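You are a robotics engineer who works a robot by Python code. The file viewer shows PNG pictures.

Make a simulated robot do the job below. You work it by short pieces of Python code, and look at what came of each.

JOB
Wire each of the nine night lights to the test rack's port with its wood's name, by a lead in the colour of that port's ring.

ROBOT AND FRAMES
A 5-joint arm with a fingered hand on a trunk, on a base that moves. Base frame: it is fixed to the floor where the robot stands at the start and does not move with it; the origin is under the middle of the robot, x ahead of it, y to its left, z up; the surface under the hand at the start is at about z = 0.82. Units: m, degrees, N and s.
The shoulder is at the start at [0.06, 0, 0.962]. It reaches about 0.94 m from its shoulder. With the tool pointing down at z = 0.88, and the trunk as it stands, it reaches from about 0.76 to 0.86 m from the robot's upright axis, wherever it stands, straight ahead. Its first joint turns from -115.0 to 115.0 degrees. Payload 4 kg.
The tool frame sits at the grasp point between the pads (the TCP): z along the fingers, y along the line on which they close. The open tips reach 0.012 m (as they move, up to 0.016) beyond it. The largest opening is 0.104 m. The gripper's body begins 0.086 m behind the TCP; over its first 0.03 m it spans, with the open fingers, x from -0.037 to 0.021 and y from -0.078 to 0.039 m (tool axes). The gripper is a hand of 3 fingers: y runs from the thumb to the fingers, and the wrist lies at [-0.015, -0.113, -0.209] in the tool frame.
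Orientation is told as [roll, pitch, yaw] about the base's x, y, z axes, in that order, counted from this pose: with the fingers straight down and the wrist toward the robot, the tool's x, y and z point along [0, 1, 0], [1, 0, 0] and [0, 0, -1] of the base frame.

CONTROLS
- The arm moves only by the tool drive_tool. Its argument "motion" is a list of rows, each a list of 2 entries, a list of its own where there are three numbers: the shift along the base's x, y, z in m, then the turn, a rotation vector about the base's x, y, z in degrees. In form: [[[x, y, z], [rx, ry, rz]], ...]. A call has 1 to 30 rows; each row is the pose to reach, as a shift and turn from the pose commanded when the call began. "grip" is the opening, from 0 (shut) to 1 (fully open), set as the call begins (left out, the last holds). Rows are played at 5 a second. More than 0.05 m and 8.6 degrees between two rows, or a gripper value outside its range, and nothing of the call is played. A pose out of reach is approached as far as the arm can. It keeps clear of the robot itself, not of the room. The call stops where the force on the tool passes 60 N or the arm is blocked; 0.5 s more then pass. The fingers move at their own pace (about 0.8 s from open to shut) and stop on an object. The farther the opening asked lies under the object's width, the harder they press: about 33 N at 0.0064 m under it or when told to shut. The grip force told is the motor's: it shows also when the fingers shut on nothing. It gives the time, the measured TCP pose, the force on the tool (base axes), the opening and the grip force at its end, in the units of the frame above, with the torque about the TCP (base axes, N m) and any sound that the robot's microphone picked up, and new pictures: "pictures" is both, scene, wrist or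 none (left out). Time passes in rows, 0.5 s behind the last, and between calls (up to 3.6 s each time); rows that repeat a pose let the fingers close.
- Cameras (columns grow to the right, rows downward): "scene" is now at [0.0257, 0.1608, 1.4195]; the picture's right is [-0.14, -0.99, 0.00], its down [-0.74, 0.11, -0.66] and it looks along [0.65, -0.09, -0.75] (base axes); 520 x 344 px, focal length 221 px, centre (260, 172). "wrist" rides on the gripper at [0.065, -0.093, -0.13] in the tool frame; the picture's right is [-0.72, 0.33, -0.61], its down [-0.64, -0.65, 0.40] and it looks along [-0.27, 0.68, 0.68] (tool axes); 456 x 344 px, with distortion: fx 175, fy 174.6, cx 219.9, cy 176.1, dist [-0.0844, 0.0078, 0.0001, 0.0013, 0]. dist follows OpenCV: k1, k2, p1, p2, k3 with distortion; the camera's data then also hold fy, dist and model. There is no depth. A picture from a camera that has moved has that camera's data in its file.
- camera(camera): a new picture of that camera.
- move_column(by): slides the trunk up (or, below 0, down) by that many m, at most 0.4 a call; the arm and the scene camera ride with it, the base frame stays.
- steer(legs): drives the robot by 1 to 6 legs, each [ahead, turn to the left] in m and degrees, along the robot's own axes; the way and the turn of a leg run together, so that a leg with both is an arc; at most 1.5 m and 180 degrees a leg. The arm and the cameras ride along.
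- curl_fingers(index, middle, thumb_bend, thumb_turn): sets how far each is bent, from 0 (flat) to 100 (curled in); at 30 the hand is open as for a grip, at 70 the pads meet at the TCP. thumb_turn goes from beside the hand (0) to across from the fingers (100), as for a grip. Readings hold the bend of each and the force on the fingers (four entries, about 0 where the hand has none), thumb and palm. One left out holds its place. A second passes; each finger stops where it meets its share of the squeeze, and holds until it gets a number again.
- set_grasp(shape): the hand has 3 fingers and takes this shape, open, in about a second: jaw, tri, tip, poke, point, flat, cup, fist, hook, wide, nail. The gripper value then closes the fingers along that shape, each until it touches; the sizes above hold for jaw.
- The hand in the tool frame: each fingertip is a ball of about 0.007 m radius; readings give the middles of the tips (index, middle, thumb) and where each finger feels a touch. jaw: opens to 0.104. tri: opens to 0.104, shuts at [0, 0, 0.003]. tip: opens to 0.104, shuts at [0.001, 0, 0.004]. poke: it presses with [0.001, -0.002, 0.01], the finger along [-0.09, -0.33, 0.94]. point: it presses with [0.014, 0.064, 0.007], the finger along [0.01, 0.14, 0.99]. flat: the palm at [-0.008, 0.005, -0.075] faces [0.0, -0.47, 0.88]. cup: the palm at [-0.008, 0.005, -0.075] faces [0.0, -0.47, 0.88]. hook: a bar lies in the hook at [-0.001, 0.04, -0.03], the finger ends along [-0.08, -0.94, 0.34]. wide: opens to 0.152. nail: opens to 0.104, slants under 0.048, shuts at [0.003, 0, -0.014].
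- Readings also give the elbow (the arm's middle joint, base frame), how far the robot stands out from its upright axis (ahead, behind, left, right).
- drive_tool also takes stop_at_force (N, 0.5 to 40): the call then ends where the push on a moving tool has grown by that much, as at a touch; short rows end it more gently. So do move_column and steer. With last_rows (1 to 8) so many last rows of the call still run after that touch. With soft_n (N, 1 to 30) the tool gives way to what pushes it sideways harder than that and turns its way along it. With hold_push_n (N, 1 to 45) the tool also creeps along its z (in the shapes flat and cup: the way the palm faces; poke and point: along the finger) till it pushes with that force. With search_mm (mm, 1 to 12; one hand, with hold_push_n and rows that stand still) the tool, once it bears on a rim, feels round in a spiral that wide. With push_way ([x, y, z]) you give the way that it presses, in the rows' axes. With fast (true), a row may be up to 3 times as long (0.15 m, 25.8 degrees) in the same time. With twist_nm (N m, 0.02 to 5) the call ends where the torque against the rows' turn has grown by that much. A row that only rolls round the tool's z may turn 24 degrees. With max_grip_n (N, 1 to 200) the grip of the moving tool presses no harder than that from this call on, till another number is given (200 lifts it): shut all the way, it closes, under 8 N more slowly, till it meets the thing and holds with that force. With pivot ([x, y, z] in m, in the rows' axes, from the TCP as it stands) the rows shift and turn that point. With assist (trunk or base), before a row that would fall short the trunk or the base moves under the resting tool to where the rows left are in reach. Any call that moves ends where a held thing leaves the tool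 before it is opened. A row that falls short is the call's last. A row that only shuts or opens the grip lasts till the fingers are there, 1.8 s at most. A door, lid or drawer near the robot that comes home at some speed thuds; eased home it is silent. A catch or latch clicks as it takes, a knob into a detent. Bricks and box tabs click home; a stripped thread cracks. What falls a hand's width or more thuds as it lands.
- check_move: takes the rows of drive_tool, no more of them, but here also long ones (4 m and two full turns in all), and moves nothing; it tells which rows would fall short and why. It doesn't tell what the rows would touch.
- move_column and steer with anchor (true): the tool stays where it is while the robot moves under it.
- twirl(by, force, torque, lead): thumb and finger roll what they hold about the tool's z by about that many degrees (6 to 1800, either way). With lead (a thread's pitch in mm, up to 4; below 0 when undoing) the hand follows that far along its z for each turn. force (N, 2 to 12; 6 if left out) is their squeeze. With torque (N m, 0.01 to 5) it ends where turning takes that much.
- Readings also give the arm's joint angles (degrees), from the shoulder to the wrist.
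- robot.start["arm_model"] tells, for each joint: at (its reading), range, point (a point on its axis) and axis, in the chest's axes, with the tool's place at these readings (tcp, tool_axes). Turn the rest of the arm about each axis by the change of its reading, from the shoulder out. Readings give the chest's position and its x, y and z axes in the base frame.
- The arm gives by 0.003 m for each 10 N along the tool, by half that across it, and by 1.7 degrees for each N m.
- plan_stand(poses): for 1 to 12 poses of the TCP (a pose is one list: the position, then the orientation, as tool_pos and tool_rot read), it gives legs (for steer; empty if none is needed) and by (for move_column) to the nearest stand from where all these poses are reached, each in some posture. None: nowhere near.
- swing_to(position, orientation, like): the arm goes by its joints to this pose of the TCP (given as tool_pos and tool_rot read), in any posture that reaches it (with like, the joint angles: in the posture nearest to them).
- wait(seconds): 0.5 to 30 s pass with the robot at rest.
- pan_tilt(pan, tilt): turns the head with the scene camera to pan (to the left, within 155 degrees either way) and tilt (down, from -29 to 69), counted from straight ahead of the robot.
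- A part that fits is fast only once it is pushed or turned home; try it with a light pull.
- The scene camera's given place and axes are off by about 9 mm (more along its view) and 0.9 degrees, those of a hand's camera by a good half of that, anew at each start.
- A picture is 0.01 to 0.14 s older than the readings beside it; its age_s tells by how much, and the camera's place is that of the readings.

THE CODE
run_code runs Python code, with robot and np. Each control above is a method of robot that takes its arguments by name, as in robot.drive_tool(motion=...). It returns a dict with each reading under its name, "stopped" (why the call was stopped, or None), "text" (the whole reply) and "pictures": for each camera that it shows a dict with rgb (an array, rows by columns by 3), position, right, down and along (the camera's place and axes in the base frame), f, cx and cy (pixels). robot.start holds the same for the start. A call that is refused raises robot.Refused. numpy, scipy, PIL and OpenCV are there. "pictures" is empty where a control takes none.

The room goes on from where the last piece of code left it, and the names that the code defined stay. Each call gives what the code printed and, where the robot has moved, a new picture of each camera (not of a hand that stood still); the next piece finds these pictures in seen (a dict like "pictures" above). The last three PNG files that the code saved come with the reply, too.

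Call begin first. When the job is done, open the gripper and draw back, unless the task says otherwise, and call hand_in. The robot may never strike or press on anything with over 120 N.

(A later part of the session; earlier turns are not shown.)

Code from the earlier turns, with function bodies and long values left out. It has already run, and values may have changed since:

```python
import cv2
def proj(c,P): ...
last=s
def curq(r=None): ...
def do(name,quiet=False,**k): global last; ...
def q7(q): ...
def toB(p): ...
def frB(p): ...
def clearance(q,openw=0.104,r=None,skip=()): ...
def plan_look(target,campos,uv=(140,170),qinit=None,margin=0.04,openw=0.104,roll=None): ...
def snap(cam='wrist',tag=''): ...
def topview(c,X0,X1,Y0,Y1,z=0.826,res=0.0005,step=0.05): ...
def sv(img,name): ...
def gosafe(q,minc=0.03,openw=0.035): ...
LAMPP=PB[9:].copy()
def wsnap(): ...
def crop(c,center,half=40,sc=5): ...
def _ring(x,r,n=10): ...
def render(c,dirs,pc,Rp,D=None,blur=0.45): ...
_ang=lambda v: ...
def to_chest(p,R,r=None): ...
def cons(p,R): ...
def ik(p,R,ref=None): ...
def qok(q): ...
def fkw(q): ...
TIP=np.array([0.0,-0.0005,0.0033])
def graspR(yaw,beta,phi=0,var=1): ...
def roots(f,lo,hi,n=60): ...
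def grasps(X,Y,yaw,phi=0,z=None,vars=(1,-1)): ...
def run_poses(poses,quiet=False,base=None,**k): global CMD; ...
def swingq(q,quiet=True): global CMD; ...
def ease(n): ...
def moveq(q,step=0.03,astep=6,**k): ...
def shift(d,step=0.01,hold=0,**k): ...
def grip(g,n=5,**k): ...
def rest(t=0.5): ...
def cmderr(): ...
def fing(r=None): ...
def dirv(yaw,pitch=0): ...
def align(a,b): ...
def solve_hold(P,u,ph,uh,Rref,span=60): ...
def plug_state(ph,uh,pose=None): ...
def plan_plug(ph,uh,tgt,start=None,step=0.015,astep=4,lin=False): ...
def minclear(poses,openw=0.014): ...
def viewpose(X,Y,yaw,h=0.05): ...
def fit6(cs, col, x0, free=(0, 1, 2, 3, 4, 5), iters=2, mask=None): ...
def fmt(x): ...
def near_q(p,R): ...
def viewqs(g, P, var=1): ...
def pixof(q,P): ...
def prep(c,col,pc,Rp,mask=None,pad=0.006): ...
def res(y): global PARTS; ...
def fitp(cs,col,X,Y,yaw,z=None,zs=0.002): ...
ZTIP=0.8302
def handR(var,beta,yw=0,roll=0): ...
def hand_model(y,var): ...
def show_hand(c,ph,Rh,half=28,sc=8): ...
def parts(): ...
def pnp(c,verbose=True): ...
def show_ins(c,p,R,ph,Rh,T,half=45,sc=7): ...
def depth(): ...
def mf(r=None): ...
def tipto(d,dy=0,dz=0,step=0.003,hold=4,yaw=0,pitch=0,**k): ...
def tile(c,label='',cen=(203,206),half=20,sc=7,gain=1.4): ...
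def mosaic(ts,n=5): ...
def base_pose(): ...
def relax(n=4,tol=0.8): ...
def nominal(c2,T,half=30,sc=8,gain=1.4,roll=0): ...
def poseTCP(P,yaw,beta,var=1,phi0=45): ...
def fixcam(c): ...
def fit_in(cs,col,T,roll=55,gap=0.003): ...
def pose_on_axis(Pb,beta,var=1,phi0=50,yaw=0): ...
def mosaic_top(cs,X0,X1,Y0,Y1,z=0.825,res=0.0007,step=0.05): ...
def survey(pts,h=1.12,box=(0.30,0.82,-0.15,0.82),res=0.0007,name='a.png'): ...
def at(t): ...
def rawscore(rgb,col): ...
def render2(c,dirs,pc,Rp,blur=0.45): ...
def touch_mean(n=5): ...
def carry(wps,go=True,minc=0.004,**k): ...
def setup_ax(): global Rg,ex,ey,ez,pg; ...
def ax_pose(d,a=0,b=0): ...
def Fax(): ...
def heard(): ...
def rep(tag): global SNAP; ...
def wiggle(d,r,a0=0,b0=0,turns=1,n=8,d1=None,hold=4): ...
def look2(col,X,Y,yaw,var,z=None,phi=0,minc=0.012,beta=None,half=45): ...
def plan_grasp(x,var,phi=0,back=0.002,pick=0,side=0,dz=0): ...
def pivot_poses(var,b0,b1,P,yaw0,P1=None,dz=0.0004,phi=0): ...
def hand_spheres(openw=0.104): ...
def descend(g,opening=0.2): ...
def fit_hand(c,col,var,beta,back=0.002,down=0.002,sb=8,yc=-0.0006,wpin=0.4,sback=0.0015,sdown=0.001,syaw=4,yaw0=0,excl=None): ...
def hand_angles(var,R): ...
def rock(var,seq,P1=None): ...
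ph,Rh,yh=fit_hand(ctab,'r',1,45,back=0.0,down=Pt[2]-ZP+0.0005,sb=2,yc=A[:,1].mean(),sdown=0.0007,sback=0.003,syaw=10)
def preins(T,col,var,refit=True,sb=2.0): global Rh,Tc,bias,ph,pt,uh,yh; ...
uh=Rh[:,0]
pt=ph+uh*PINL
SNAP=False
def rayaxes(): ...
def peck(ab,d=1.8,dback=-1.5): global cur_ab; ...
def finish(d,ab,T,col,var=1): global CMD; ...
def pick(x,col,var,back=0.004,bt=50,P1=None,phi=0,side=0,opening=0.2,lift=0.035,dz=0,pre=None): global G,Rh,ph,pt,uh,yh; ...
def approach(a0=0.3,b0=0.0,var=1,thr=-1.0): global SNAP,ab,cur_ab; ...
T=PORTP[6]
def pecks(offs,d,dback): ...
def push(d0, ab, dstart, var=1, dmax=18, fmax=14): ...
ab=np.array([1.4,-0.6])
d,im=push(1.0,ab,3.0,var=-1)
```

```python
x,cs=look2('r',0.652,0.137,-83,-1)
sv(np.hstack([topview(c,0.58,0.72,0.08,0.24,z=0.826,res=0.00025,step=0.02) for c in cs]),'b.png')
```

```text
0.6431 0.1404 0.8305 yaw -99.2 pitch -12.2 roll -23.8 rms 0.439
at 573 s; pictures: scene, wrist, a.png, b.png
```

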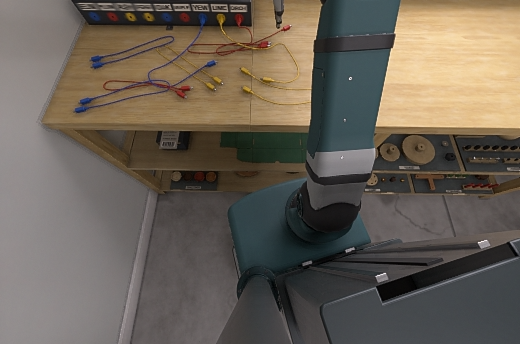

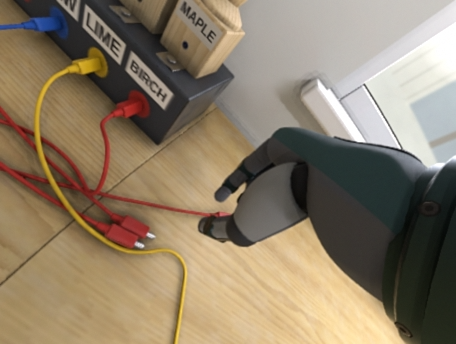

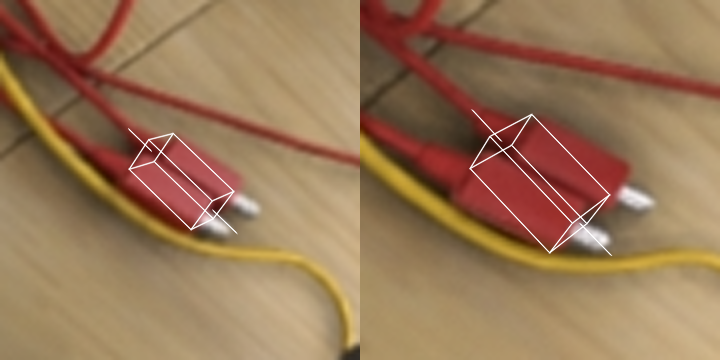

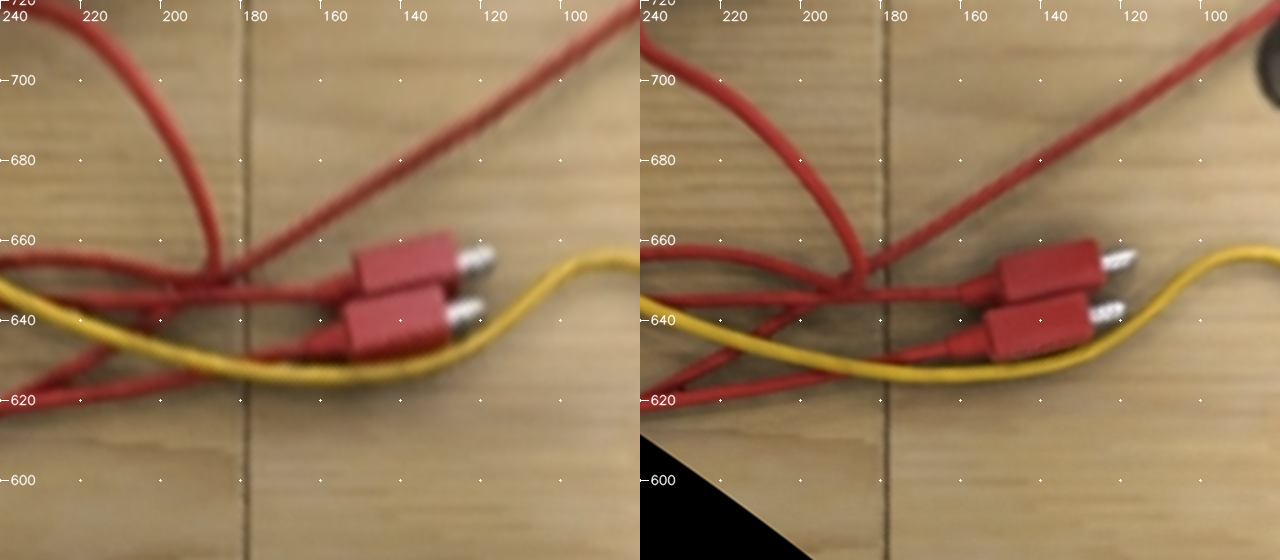

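```python
x,cs=look2('r',0.735,0.056,-58,-1)
sv(pick(x,'r',-1,bt=52),'b.png')
```

```text
0.7329 0.0599 0.8235 yaw -57.9 pitch -1.6 roll 4.2 rms 0.081
grasp beta 22.8 [ 11.7  36.8  89.2  11.4 -34.9] {'table': 0.001, 'left': 0.671, 'back': 0.145, 'rack': 0.058, 'lamps': 0.083, 'sill': 0.128}
tips at [0.7309 0.0628 0.8284] target 0.7307 0.0633
  w 0.0235 gf 3.1 ff [0.4, 0.0, 0.1, 0.1, 0.6, 0.0] tips [0.0004, 0.0175, 0.0038] [0.0, -0.0186, 0.0034] touch [[0.0026, 0.0204, 0.0126], None, [0.0032, -0.0212, 0.0117]] F [-0.1 -0.   2. ] 
  w 0.0208 gf 2.6 ff [0.3, 0.1, 0.0, 0.0, 0.2, 0.0] tips [0.0006, 0.0136, 0.0035] [-0.0006, -0.0141, 0.0025] touch None F [-0.5 -0.   0.8] 
yaw -37.3 {'table': -0.001, 'left': 0.654, 'back': 0.147, 'rack': 0.055, 'lamps': 0.083, 'sill': 0.131} [ 10.1  34.7 105.2 -20.4 -64.8]
  w 0.0086 gf 2.8 ff [3.0, 0.1, 0.1, 0.0, 2.6, 0.1] tips [0.0011, 0.0119, 0.0044] [-0.0001, -0.0114, 0.0025] touch [[0.001, 0.0058, 0.005], None, [-0.0011, -0.0058, 0.0041]] F [0.3 0.6 0.4] 
touch mm [[1.4, 5.6, 4.0], [0.0, -6.0, 4.2]]
  w 0.0053 gf 5.7 ff [5.4, 0.0, 0.0, 0.0, 5.5, 0.0] tips [0.001, 0.0116, 0.0039] [-0.0001, -0.0114, 0.0025] touch [[0.0022, 0.0054, 0.0041], None, [-0.0007, -0.0065, 0.0041]] F [-0.2  1.3 -0.1] 
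in hand: back 3.8 y -0.2 down 1.6 beta 48.8 yaw -0.9 roll -1.7 rms 0.053 pin tip [-15.5  -0.5  24.5]
plug [  0.7516   0.0474   0.863  -38.2191   3.2645]
at 589 s; pictures: scene, wrist, a.png, b.png
```

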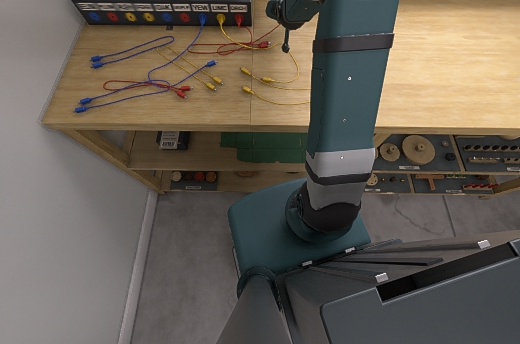

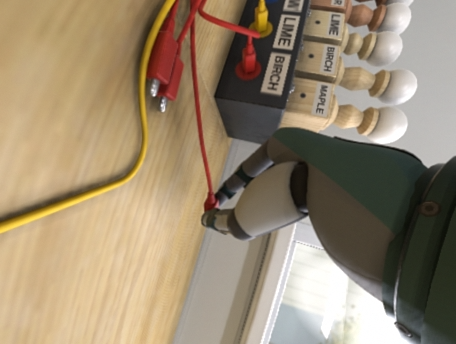

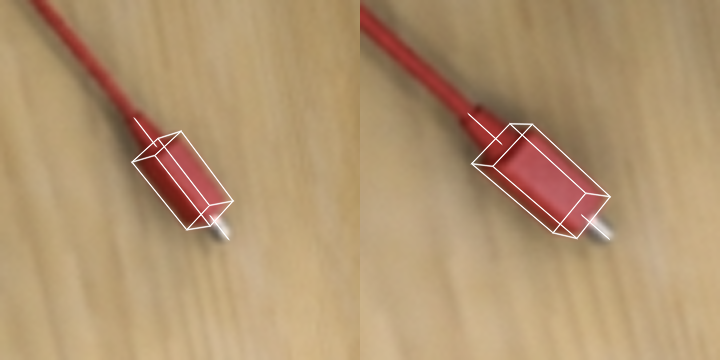

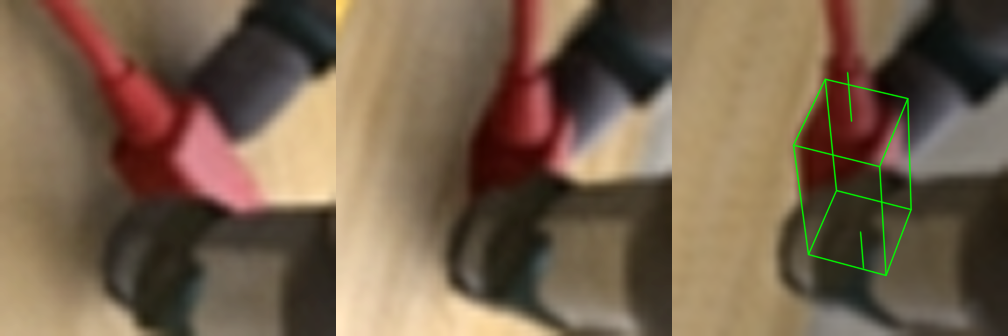

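```python
T=LAMPP[7]
carry([[0.73,0.08,0.92,-30,0],[0.68,0.22,0.94,-5,0],[T[0]-0.07,T[1],0.932,0,0],[T[0]-0.022,T[1],T[2],0,0]],minc=0.002)
print(minclear(plan_plug(pt,uh,[T[0]+0.012,T[1],T[2],0,0])))
fing();t0=preins(T,'r',-1,sb=3)
d,im=approach(a0=0.8,var=-1);sv(t0,'a.png');sv(im,'b.png')
```

```text
31 rows; end q [ -9.2  37.1  74.4  27.6 -92.7] {'table': 0.042, 'left': 0.433, 'back': 0.169, 'rack': 0.016, 'lamps': 0.042, 'sill': 0.146}
t 595.8 pos [0.7808, 0.0778, 0.9287] rot [-48.1, 28.7, 74.6] F [0.3, -0.5, 0.3] w 0.0099 gf 5.5 q [ -9.   37.4  74.1  27.7 -92.8] stopped None
{'table': 0.091, 'left': 0.432, 'back': 0.142, 'rack': 0.007, 'lamps': 0.008, 'sill': 0.199}
  w 0.0099 gf 5.5 ff [5.5, 0.0, 0.0, 0.0, 5.3, 0.0] tips [0.0006, 0.0098, 0.0045] [-0.0001, -0.0114, 0.0025] touch [[0.0005, 0.0058, 0.0034], None, [0.0, -0.0063, 0.0034]] F [ 0.4 -0.4  0.3] 
touch mm [[1.2, 5.8, 3.0], [-0.4, -6.1, 2.9]]
few features [(17, array([167.3255, 270.2605]))]
in hand: back 4.2 y -0.3 down 1.9 beta 47.3 yaw 0.2 roll -1.9 rms 0.073 pin tip [-16.   -0.2  24.6]
tip-target mm [-20.4  -0.2  -0.9] axis [1.    0.029 0.01 ]
d-3.0 F [ 0.2  0.2 -0.2] at [-1.7  0.7 -1.6] gf 5.9 idx [0.6 9.8 4.5] th [ -0.1 -11.4   2.5]  
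d-1.5 F [ 0.2  0.1 -0.2] at [-1.7  1.  -1.1] gf 5.7 idx [0.6 9.8 4.5] th [ -0.1 -11.4   2.5]  
d0.0 F [-0.1 -0.3 -0.2] at [-0.1  1.3 -1.7] gf 5.0 idx [0.6 9.8 4.5] th [ -0.1 -11.4   2.5]  
d1.0 F [ 0.   0.1 -0. ] at [ 2.1  1.5 -1.2] gf 5.4 idx [0.6 9.8 4.5] th [ -0.1 -11.4   2.5]  
d2.0 F [-0.1 -0.1 -0. ] at [ 2.2  1.5 -1.7] gf 5.3 idx [0.6 9.8 4.5] th [ -0.1 -11.4   2.5]  
d3.0 F [0.1 0.  0. ] at [ 4.   0.6 -1.1] gf 5.3 idx [0.6 9.8 4.5] th [ -0.1 -11.4   2.5]  
d4.0 F [ 0.1  0.4 -0.2] at [ 5.1  0.9 -0.5] gf 5.2 idx [0.6 9.8 4.5] th [ -0.1 -11.4   2.5]  
d5.0 F [-1.   0.7  0. ] at [ 5.3  1.1 -0.8] gf 4.9 idx [0.6 9.8 4.5] th [ -0.1 -11.4   2.5]
at 608 s; pictures: scene, wrist, a.png, b.png
```

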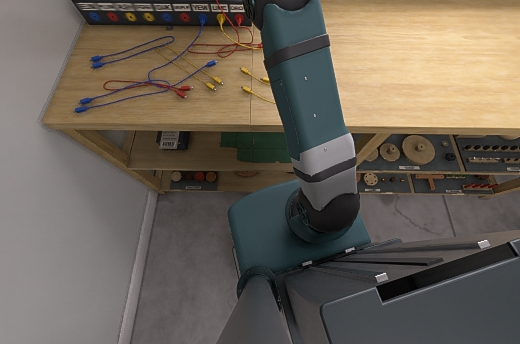

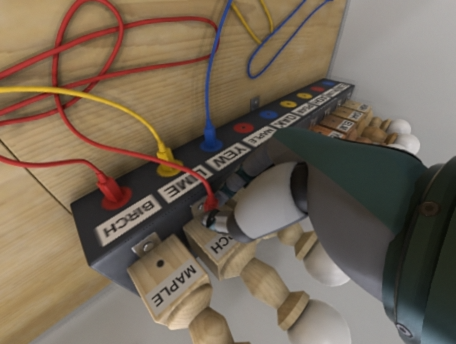

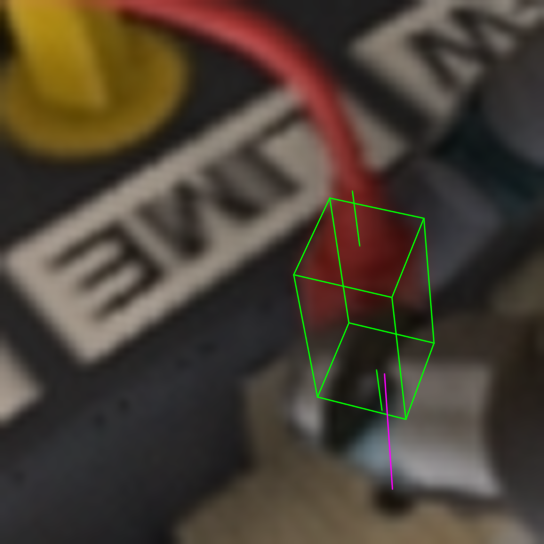

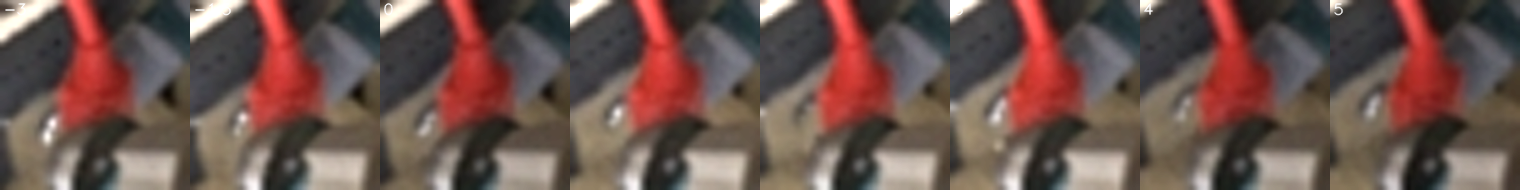

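```python
Fs=pecks([(1.6,0),(-1.6,0),(0,1.6),(0,-1.6)],5.3,2.0)
```

```text
peck (1.6, 0) F [-1.8 -0.  -0. ] at [ 5.4  2.5 -1.3] gf 5.1 idx [0.6 9.8 4.5] th [  0.2 -11.7   2.7]  
peck (-1.6, 0) F [-1.5  0.8 -0.2] at [ 5.4 -0.4 -0.8] gf 5.4 idx [ 0.3 11.   3.7] th [  0.2 -11.7   2.7]  
peck (0, 1.6) F [-1.5  0.3 -0.4] at [5.1 0.6 0.2] gf 5.0 idx [ 0.3 11.   3.7] th [  0.1 -10.6   3.7]  
peck (0, -1.6) F [-1.3  0.6  0.1] at [ 5.6  1.  -3. ] gf 5.1 idx [1.3 9.6 3. ] th [ -0.3 -10.4   3.1]
at 620 s; pictures: scene, wrist
```

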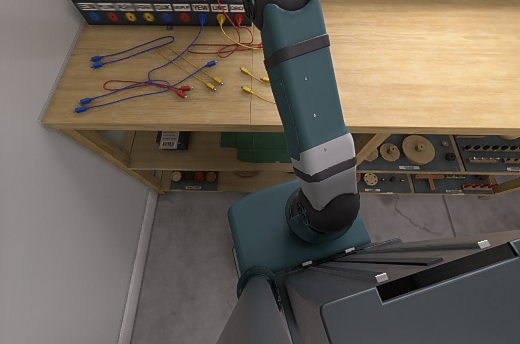

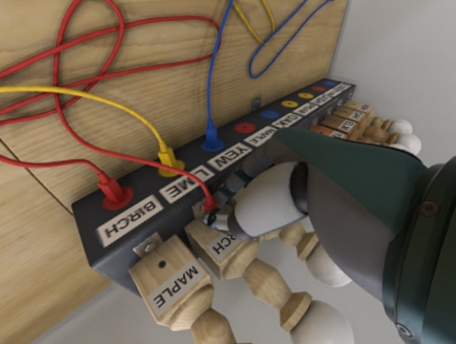

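```python
ab=np.array([1.3,-0.5]);peck(ab,d=5.0,dback=2)
d,im=push(2.8,ab,5.0,var=-1);sv(im,'b.png')
if SNAP: sv(finish(d+0.7,ab,T,'r',var=-1),'a.png')
```

```text
d6.0 F [-1.1  0.6  0.4] at [ 6.4  1.3 -2. ] gf 5.5 idx [1.  8.9 4.2] th [ 0.6 -9.3  3.2]  
d7.0 F [-2.4  0.2 -0.1] at [ 7.   1.  -2.4] gf 13.4 idx [1.  8.9 4.2] th [ 1.2 -9.   1.8]  
d8.0 F [-1.8  1.2 -0.5] at [ 8.6  1.3 -2.1] gf 11.1 idx [0.7 7.7 2.6] th [ 2.4 -9.8  2.6]  
d9.0 F [-3.5 -0.2 -0.4] at [ 8.7  1.8 -1.8] gf 18.3 idx [0.7 7.7 2.6] th [ 0.8 -7.6  2.2]  
d10.0 F [-3.8  0.1 -0.3] at [ 9.2  1.2 -1.8] gf 23.9 idx [0.9 6.6 2.5] th [ 0.8 -7.6  2.2]  
d11.0 F [-4.1  0.5  0.3] at [10.   1.3 -1.3] gf 24.2 idx [0.9 6.6 2.5] th [ 0.8 -7.6  2.2]  
d12.0 F [-6.4 -0.3 -0.5] at [11.7  1.5 -0.9] gf 31.2 idx [0.9 6.6 2.5] th [ 0.4 -6.6  1.9]  
d13.0 F [-6.2 -0.4 -0.5] at [12.   1.2 -1.2] gf 30.9 idx [0.9 6.6 2.5] th [ 0.4 -6.6  1.9]  
d14.0 F [-5.9 -0.4 -0.2] at [13.1  1.3 -1.8] gf 31.1 idx [0.9 6.6 2.5] th [ 0.4 -6.6  1.9]  
d15.0 F [-6.1 -0.3 -0.8] at [14.2  1.5 -0.7] gf 31.2 idx [0.9 6.6 2.5] th [ 0.4 -6.6  1.9] heard: snap 
home F [-8.5 -0.7  0.1] at [14.8  1.9 -0.9] gf 30.9 idx [0.9 6.6 2.5] th [ 0.4 -6.6  1.9]  
pull 11.0 F [ 3.5 -0.1 -0.4] at [13.8  1.8 -1.9] gf 30.8 idx [2.2 5.8 2.9] th [ 0.3 -7.7  2.2]  
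neutral F [ 0.9  0.4 -0.8] at [13.7  2.  -1.1] gf 14.2 idx [1.3 7.1 3. ] th [ 0.9 -8.8  2.8]  
  w 0.0208 gf 0.1 ff [0.0, 0.0, 0.1, 0.0, 0.0, 0.0] tips [-0.0003, 0.0175, 0.0036] [0.0014, -0.0193, 0.0029] touch None F [0.3 0.1 1.1] 
seated: gap -0.3 mm  dY 0.5 dZ -1.6 yaw -1.4 pitch -7.7 roll -36.8 rms 0.173
at 675 s; pictures: scene, wrist, b.png, a.png
```

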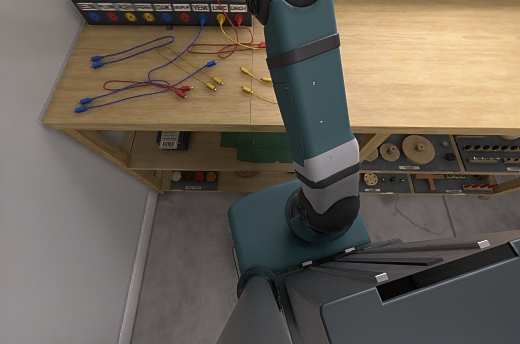

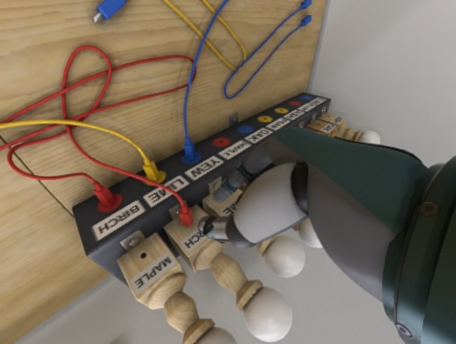

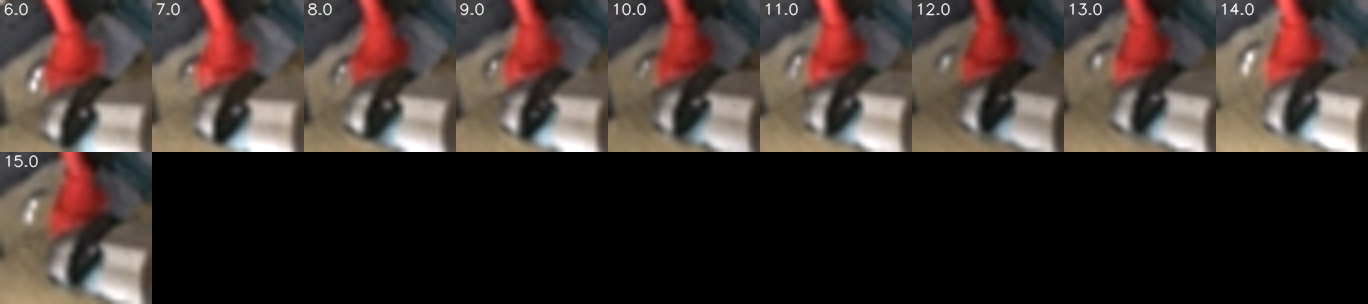

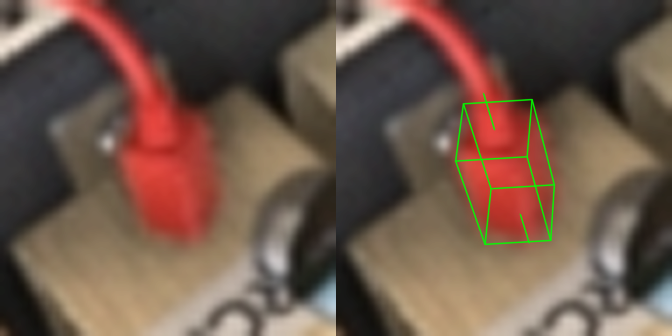

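```python
shift([-0.04,0,0.04],step=0.02,quiet=True)
sc_=survey([(0.62,0.16)],h=1.06,box=(0.44,0.78,-0.02,0.44),res=0.0005,name='b.png')
```

```text
at 677 s; pictures: scene, wrist, b.png
```

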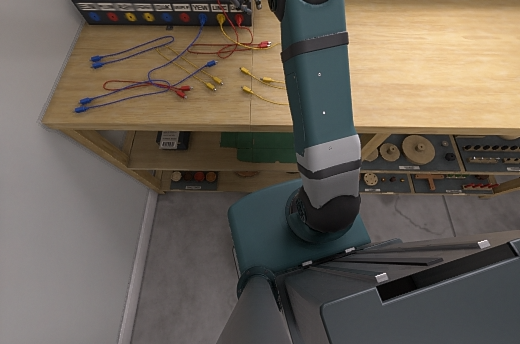

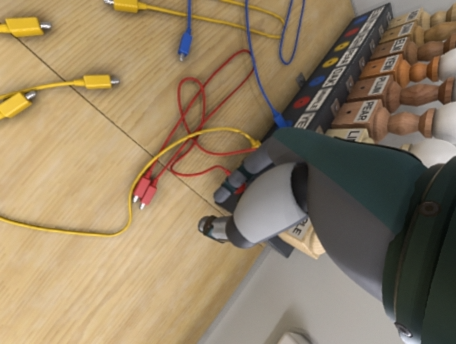

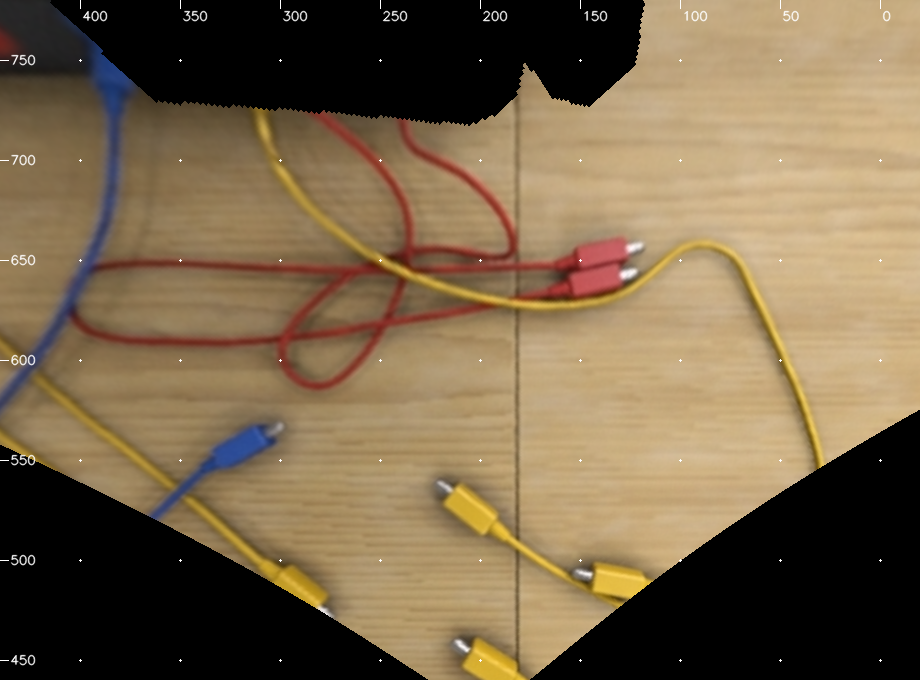

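```python
g=[g for g in grasps(0.640+0.0185,0.169,-86,0,z=ZTIP+0.0005,vars=(-1,)) if g['ok']][0];g.update(X=0.6585,Y=0.169);print(g['beta'],toB(g['p']+g['R']@[0,-0.0185,0.003]),clearance(g['q'],0.022))
descend(g)
t0=tile(wsnap(),cen=(210,215),half=45,sc=4,gain=1.2)
p,R=base_pose()
pl=[fkw(ik(p+frB(d),R)) for d in ([0.002,-0.002,0.0005],[0.005,-0.005,0.0005],[0.008,-0.008,0.0005],[0.011,-0.012,0.0005],[0.014,-0.016,0.0005],[0.017,-0.021,0.0005],[0.019,-0.026,0.0005],[0.021,-0.030,0.0005])]
run_poses(pl,stop_at_force=5);rest();fing()
t1=tile(wsnap(),cen=(210,215),half=45,sc=4,gain=1.2)
shift([0,0,0.03],quiet=True)
x,cs=look2('r',0.672,0.138,-95,-1)
sv(np.hstack([t0,t1]),'b.png')
```

```text
-6.175113374334282 [0.6405 0.1677 0.831 ] {'table': 0.0023037592776217267, 'left': 0.5679161852326318, 'back': 0.20690593510761746, 'rack': 0.040958603050366096, 'lamps': 0.07974187913944283, 'sill': 0.18766401739656424}
tips at [0.6581 0.1702 0.8279] target 0.6585 0.169
  w 0.0208 gf 0.1 ff [0.1, 0.0, 0.1, 0.0, 0.1, 0.1] tips [-0.0003, 0.0175, 0.0036] [-0.0004, -0.0177, 0.0034] touch None F [-0.2  0.5 -0.6] 
t 686.3 pos [0.6893, -0.0682, 0.8331] rot [4.7, -0.3, -14.1] F [0.5, 1.2, 2.4] w 0.0174 gf 0.1 q [ 8.  32.6 95.5 14.4  7.7] stopped None
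  w 0.0203 gf 0.0 ff [1.4, 0.0, 0.1, 0.1, 0.1, 0.0] tips [-0.0003, 0.0175, 0.0036] [-0.0001, -0.0179, 0.0033] touch [[0.0029, 0.0192, 0.0133], None, None] F [-0.   0.8  1.6] 
0.6683 0.1042 0.8274 yaw -90.8 pitch -0.0 roll -20.5 rms 0.456
at 691 s; pictures: scene, wrist, a.png, b.png
```

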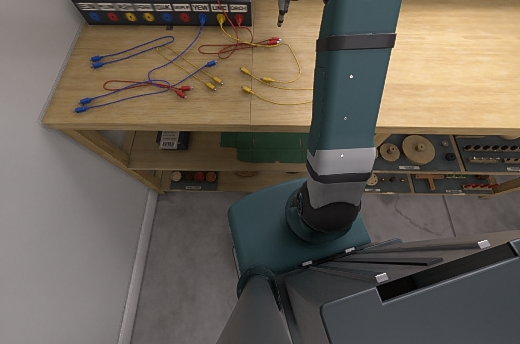

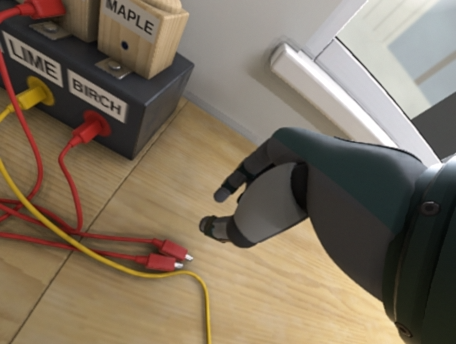

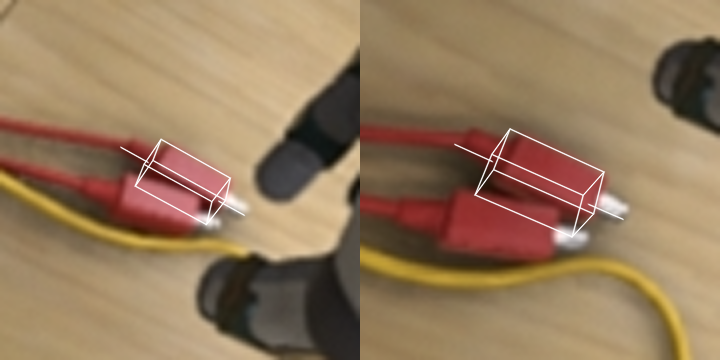

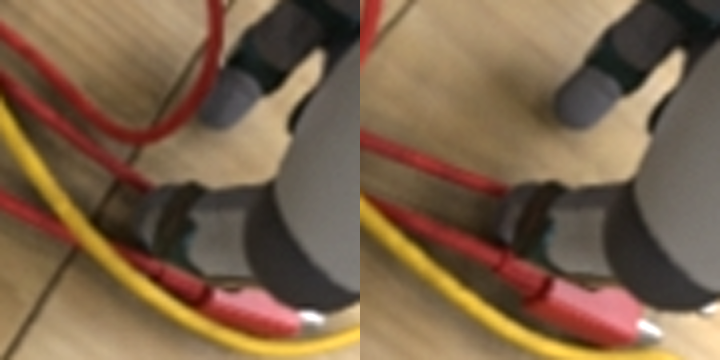

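```python
sv(np.hstack([topview(c,0.61,0.73,0.06,0.20,z=0.828,res=0.00025,step=0.02) for c in cs]),'b.png')
```

```text
at 691 s; pictures: b.png
```

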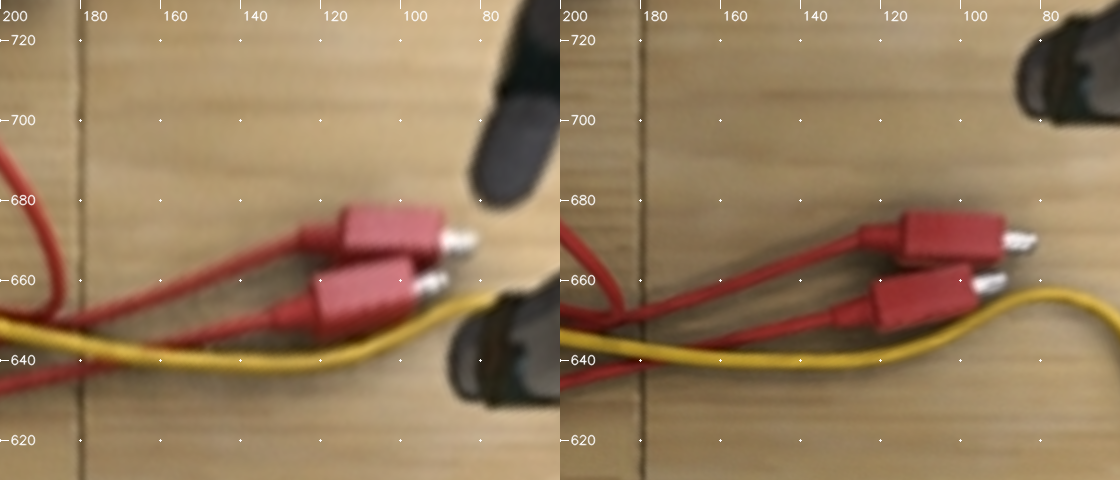

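```python
g=[g for g in grasps(0.6615+0.018,0.127,-90,0,z=ZTIP+0.0005,vars=(-1,)) if g['ok']][0];g.update(X=0.6795,Y=0.127);print(g['beta'],toB(g['p']+g['R']@[0,-0.018,0.003]))
descend(g)
p,R=base_pose()
pl=[fkw(ik(p+frB(d),R)) for d in ([0.002,0,0.001],[0.006,0,0.001],[0.010,-0.001,0.001],[0.014,-0.003,0.001],[0.018,-0.006,0.001],[0.022,-0.009,0.001],[0.027,-0.012,0.001],[0.032,-0.014,0.001],[0.037,-0.015,0.001])]
run_poses(pl,stop_at_force=5);rest();fing()
t1=tile(wsnap(),cen=(210,215),half=45,sc=4,gain=1.2)
shift([0,0,0.03],quiet=True)
x,cs=look2('r',0.70,0.102,-110,-1)
sv(np.hstack([topview(c,0.62,0.76,0.04,0.20,z=0.828,res=0.0003,step=0.02) for c in cs]),'b.png')
```

```text
-6.076908956669993 [0.662 0.127 0.831]
tips at [0.6802 0.1274 0.8283] target 0.6795 0.127
  w 0.0198 gf 0.0 ff [0.0, 0.0, 0.0, 0.0, 0.2, 0.0] tips [-0.0003, 0.0175, 0.0036] [0.0003, -0.0194, 0.0028] touch None F [-0.6 -0.1  0.7] 
t 696.6 pos [0.7174, -0.1015, 0.8324] rot [5.1, 0.1, -17.4] F [-0.3, -0.2, 0.7] w 0.0195 gf 0.2 q [10.5 37.4 87.1 18.4  8.5] stopped None
  w 0.0195 gf 0.1 ff [0.1, 0.0, 0.0, 0.1, 0.3, 0.0] tips [-0.0003, 0.0175, 0.0036] [0.0001, -0.0179, 0.0036] touch None F [-0.3  1.  -0.5] 
0.7010 0.0876 0.8284 yaw -93.2 pitch -0.2 roll 6.2 rms 0.140
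at 702 s; pictures: scene, wrist, a.png, b.png
```

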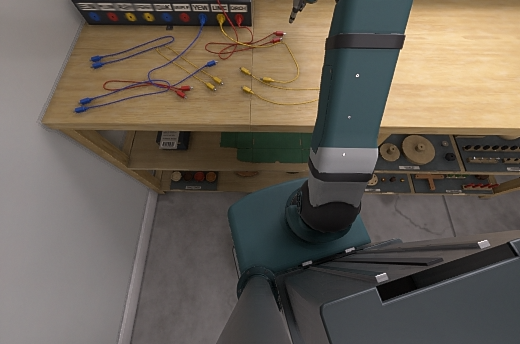

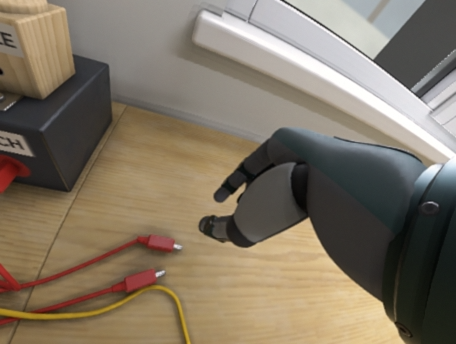

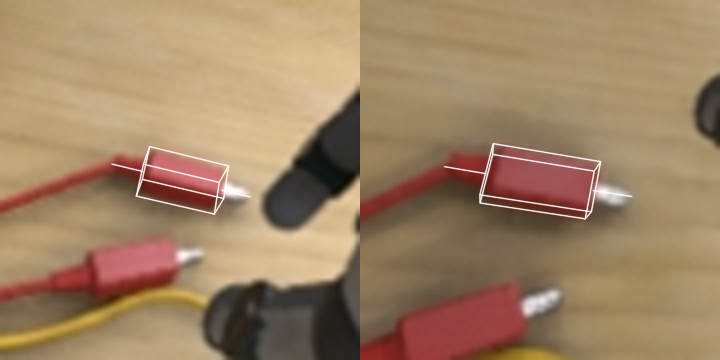

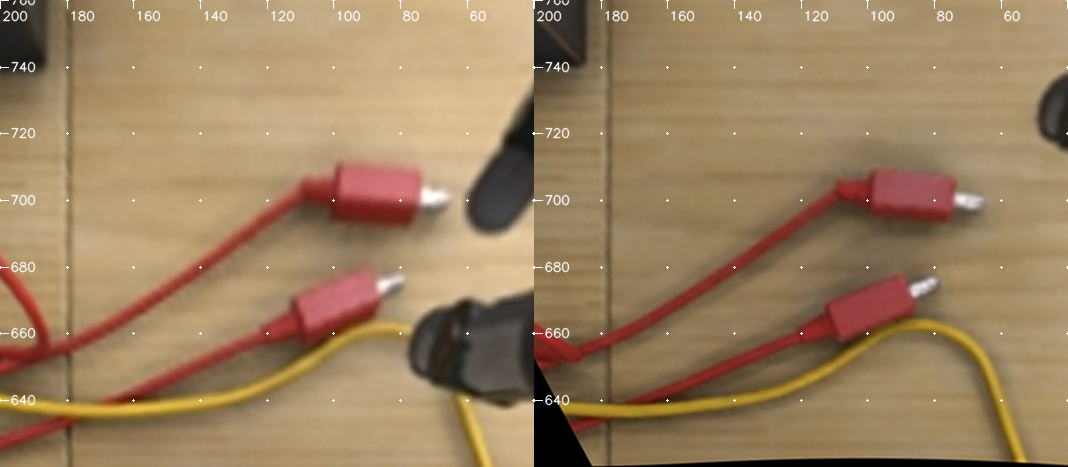

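```python
x,e=fitp(cs,'r',x[0],x[1],-93);print(fmt(x),e)
im=pick(x,'r',-1,bt=52,side=0.001,P1=(0.72,0.05),lift=0.02);sv(im,'b.png')
carry([[0.71,-0.06,0.85,-60,0],[0.68,-0.20,0.85,-68,0]],stop=4);fing()
c=snap('scene');sv(topview(c,0.34,0.85,-0.3,0.55,res=0.001),'a.png')
```

```text
0.7010 0.0876 0.8284 yaw -93.1 pitch -0.1 roll 6.1 0.13970072213751966
grasp beta -5.9 [11.9 34.4 92.  16.3  9.7] {'table': 0.002, 'left': 0.633, 'back': 0.163, 'rack': 0.08, 'lamps': 0.103, 'sill': 0.143}
tips at [0.7028 0.0923 0.8281] target 0.7023 0.0915
  w 0.0199 gf 0.1 ff [0.8, 0.1, 0.0, 0.0, 0.2, 0.1] tips [-0.0003, 0.0175, 0.0036] [0.0005, -0.0186, 0.0024] touch [[0.0029, 0.0188, 0.0138], None, None] F [-0.   0.1  0.3] 
  w 0.0038 gf 5.0 ff [7.7, 0.0, 0.0, 0.0, 6.1, 0.0] tips [0.0009, 0.0092, 0.0048] [-0.0004, -0.0126, 0.0025] touch [[0.0015, 0.006, 0.0059], None, [0.0003, -0.0085, 0.0025]] F [0.4 0.  1.6] 
yaw -38.6 {'table': -0.001, 'left': 0.635, 'back': 0.162, 'rack': 0.057, 'lamps': 0.086, 'sill': 0.139} [ 11.4  33.3 107.9 -21.7 -64.8]
  w 0.0032 gf 4.8 ff [5.5, 0.0, 0.0, 0.0, 5.0, 0.1] tips [0.0009, 0.0092, 0.0048] [-0.0004, -0.0126, 0.0025] touch [[0.0008, 0.0039, 0.005], None, [-0.0004, -0.0073, 0.0029]] F [-0.8  0.8  1.1] 
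touch mm [[1.0, 4.8, 4.2], [0.4, -7.2, 2.8]]
  w 0.0052 gf 12.2 ff [12.4, 0.0, 0.0, 0.1, 12.2, 0.0] tips [0.0011, 0.0084, 0.004] [-0.0001, -0.0121, 0.0031] touch [[0.0014, 0.0048, 0.0044], None, [0.0004, -0.0076, 0.0021]] F [ 0.1 -0.4  0. ] 
in hand: back 6.5 y -1.2 down 0.3 beta 41.4 yaw 0.3 roll -0.8 rms 0.070 pin tip [-20.9  -1.1  23. ]
plug [  0.7419   0.0319   0.8531 -38.2454  10.5869]
21 rows; end q [ 32.3  27.7 111.4 -19.4 -48.7] {'table': 0.017, 'left': 0.673, 'back': 0.178, 'rack': 0.085, 'lamps': 0.117, 'sill': 0.158}
t 724.9 pos [0.5919, -0.353, 0.8532] rot [-41.3, -9.0, 5.3] F [-0.1, 1.2, -0.2] w 0.005 gf 12.2 q [ 32.2  28.  111.3 -19.4 -48.7] stopped None
  w 0.005 gf 12.2 ff [12.4, 0.1, 0.1, 0.0, 12.4, 0.1] tips [0.0011, 0.0084, 0.004] [0.0, -0.0111, 0.0033] touch [[0.0014, 0.0046, 0.004], None, [-0.0003, -0.0065, 0.0037]] F [-0.4  1.1 -0.2]
at 725 s; pictures: scene, wrist, b.png, a.png
```

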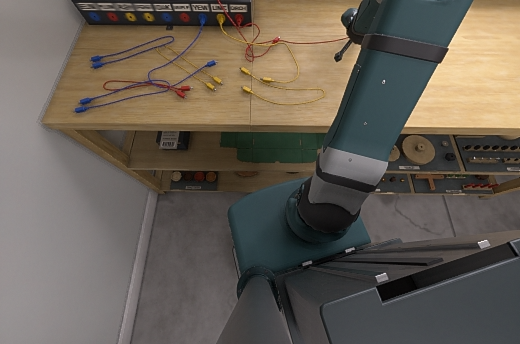

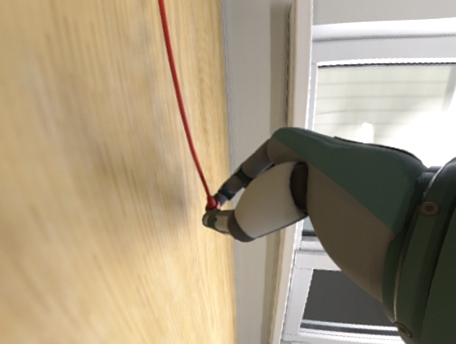

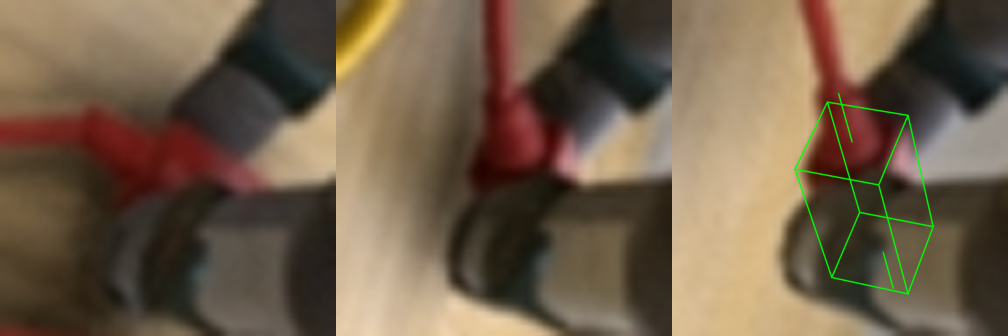

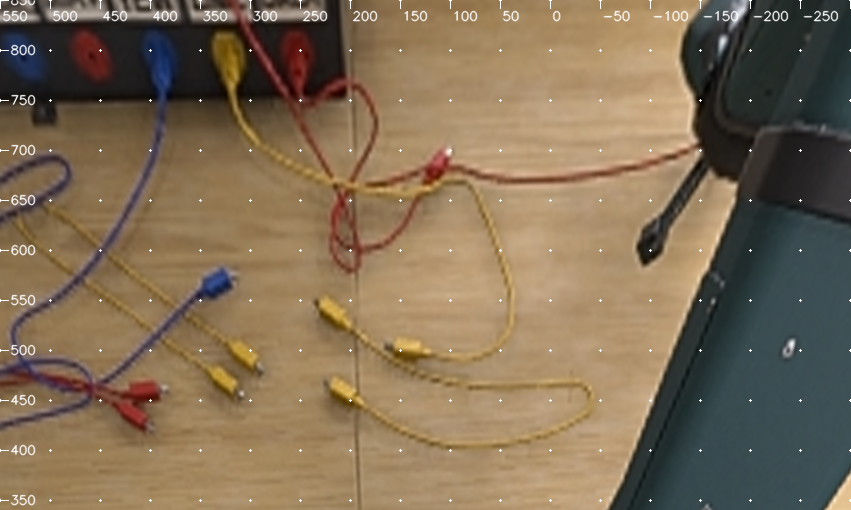

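```python
do('pan_tilt',pan=-8,tilt=46,quiet=True)
def scenetile(box=(0.52,0.80,-0.05,0.36),res=0.001):
    return topview(snap('scene'),*box,res=res)
ts=[scenetile()]
for Y in (-0.24,-0.28,-0.32):
    pl=plan_plug(pt,uh,[0.675,Y,0.85,-75,0],step=0.005,lin=True)
    r=run_poses(pl+[pl[-1]]*4,stop_at_force=2.5,quiet=True);print(Y,mf(),r['stopped'],r['grip_force']);ts.append(scenetile())
    if r['stopped']: break
sv(cv2.resize(mosaic(ts,2),None,fx=1.5,fy=1.5,interpolation=cv2.INTER_CUBIC),'a.png')
```

```text
-0.24 [-0.1  0.1 -0.1] None 12.2
-0.28 [ 0.3  0.1 -0.3] None 12.2
-0.32 [ 0.1  0.1 -0.1] None 12.4
at 735 s; pictures: scene, wrist, a.png
```

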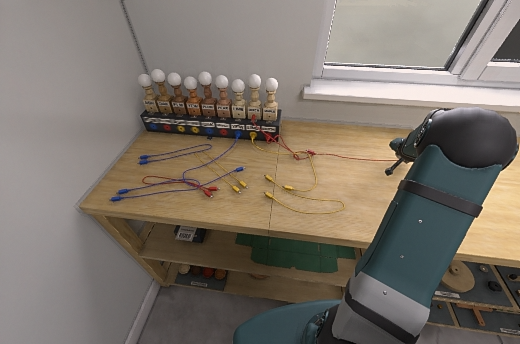

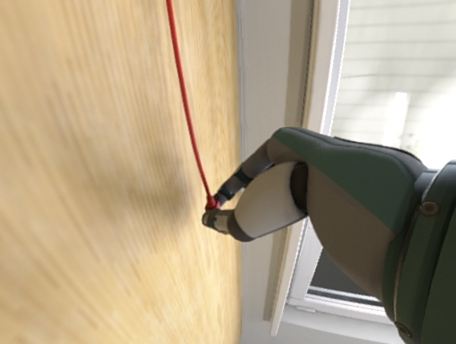

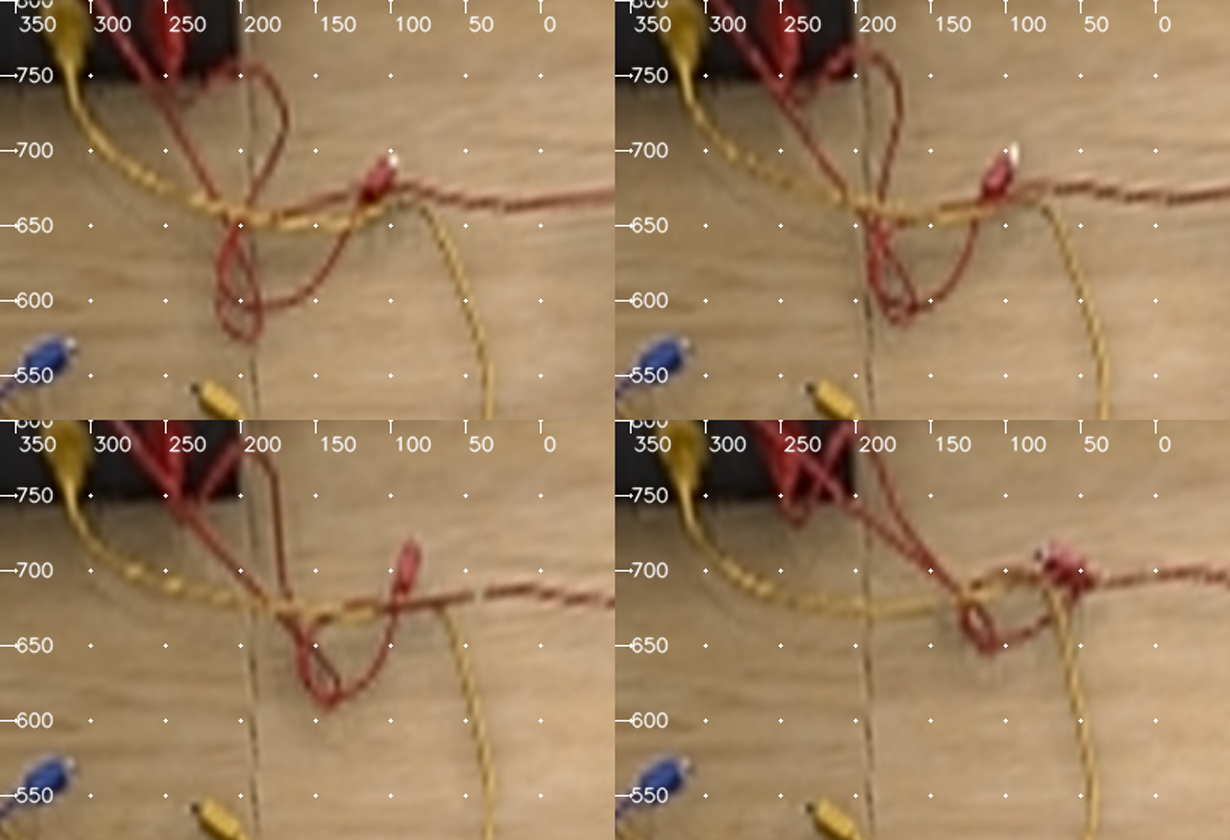

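```python
def putdown(X,Y,var,lift=0.04):
    p,R=base_pose();yw,be=hand_angles(var,R)
    b_=yh[3]
    P=frB([X,Y,ZTIP+0.012]);f=lambda y:(lambda R:cons(P-R@TIP,R))(graspR(y,b_,0,var))
    yw=min(roots(f,yw-70,yw+70,30),key=lambda y:abs(y-yw));R=graspR(yw,b_,0,var)
    moveq(ik(P-R@TIP,R),step=0.012,astep=4,quiet=True)
    shift([0,0,-0.013],step=0.002,stop_at_force=2.5,quiet=True)
    grip(0.2,n=5,quiet=True);shift([0,0,lift],quiet=True);print('put down yaw %.1f'%yw)
putdown(0.675,-0.28,-1,lift=0.08)
def closeups(P,cams,uv=(130,170),margin=0.045):
    cs=[]
    for cp in cams:
        q,cst=plan_look(frB(P),frB(cp),uv=uv,qinit=[curq()[0],25,95,20,-70],margin=margin,openw=0.022)
        gosafe(q,openw=0.022,minc=0.04);rest();cs.append(wsnap())
    return cs
cs=closeups([0.66,0.11,0.83],[[0.60,0.06,0.99],[0.55,0.12,0.96]],margin=0.06)
sv(np.hstack([crop(c,proj(c,frB([0.67,0.115,0.83]))[0],85,4)[0] for c in cs]),'a.png')
```

```text
put down yaw -72.6
at 745 s; pictures: scene, wrist, a.png
```

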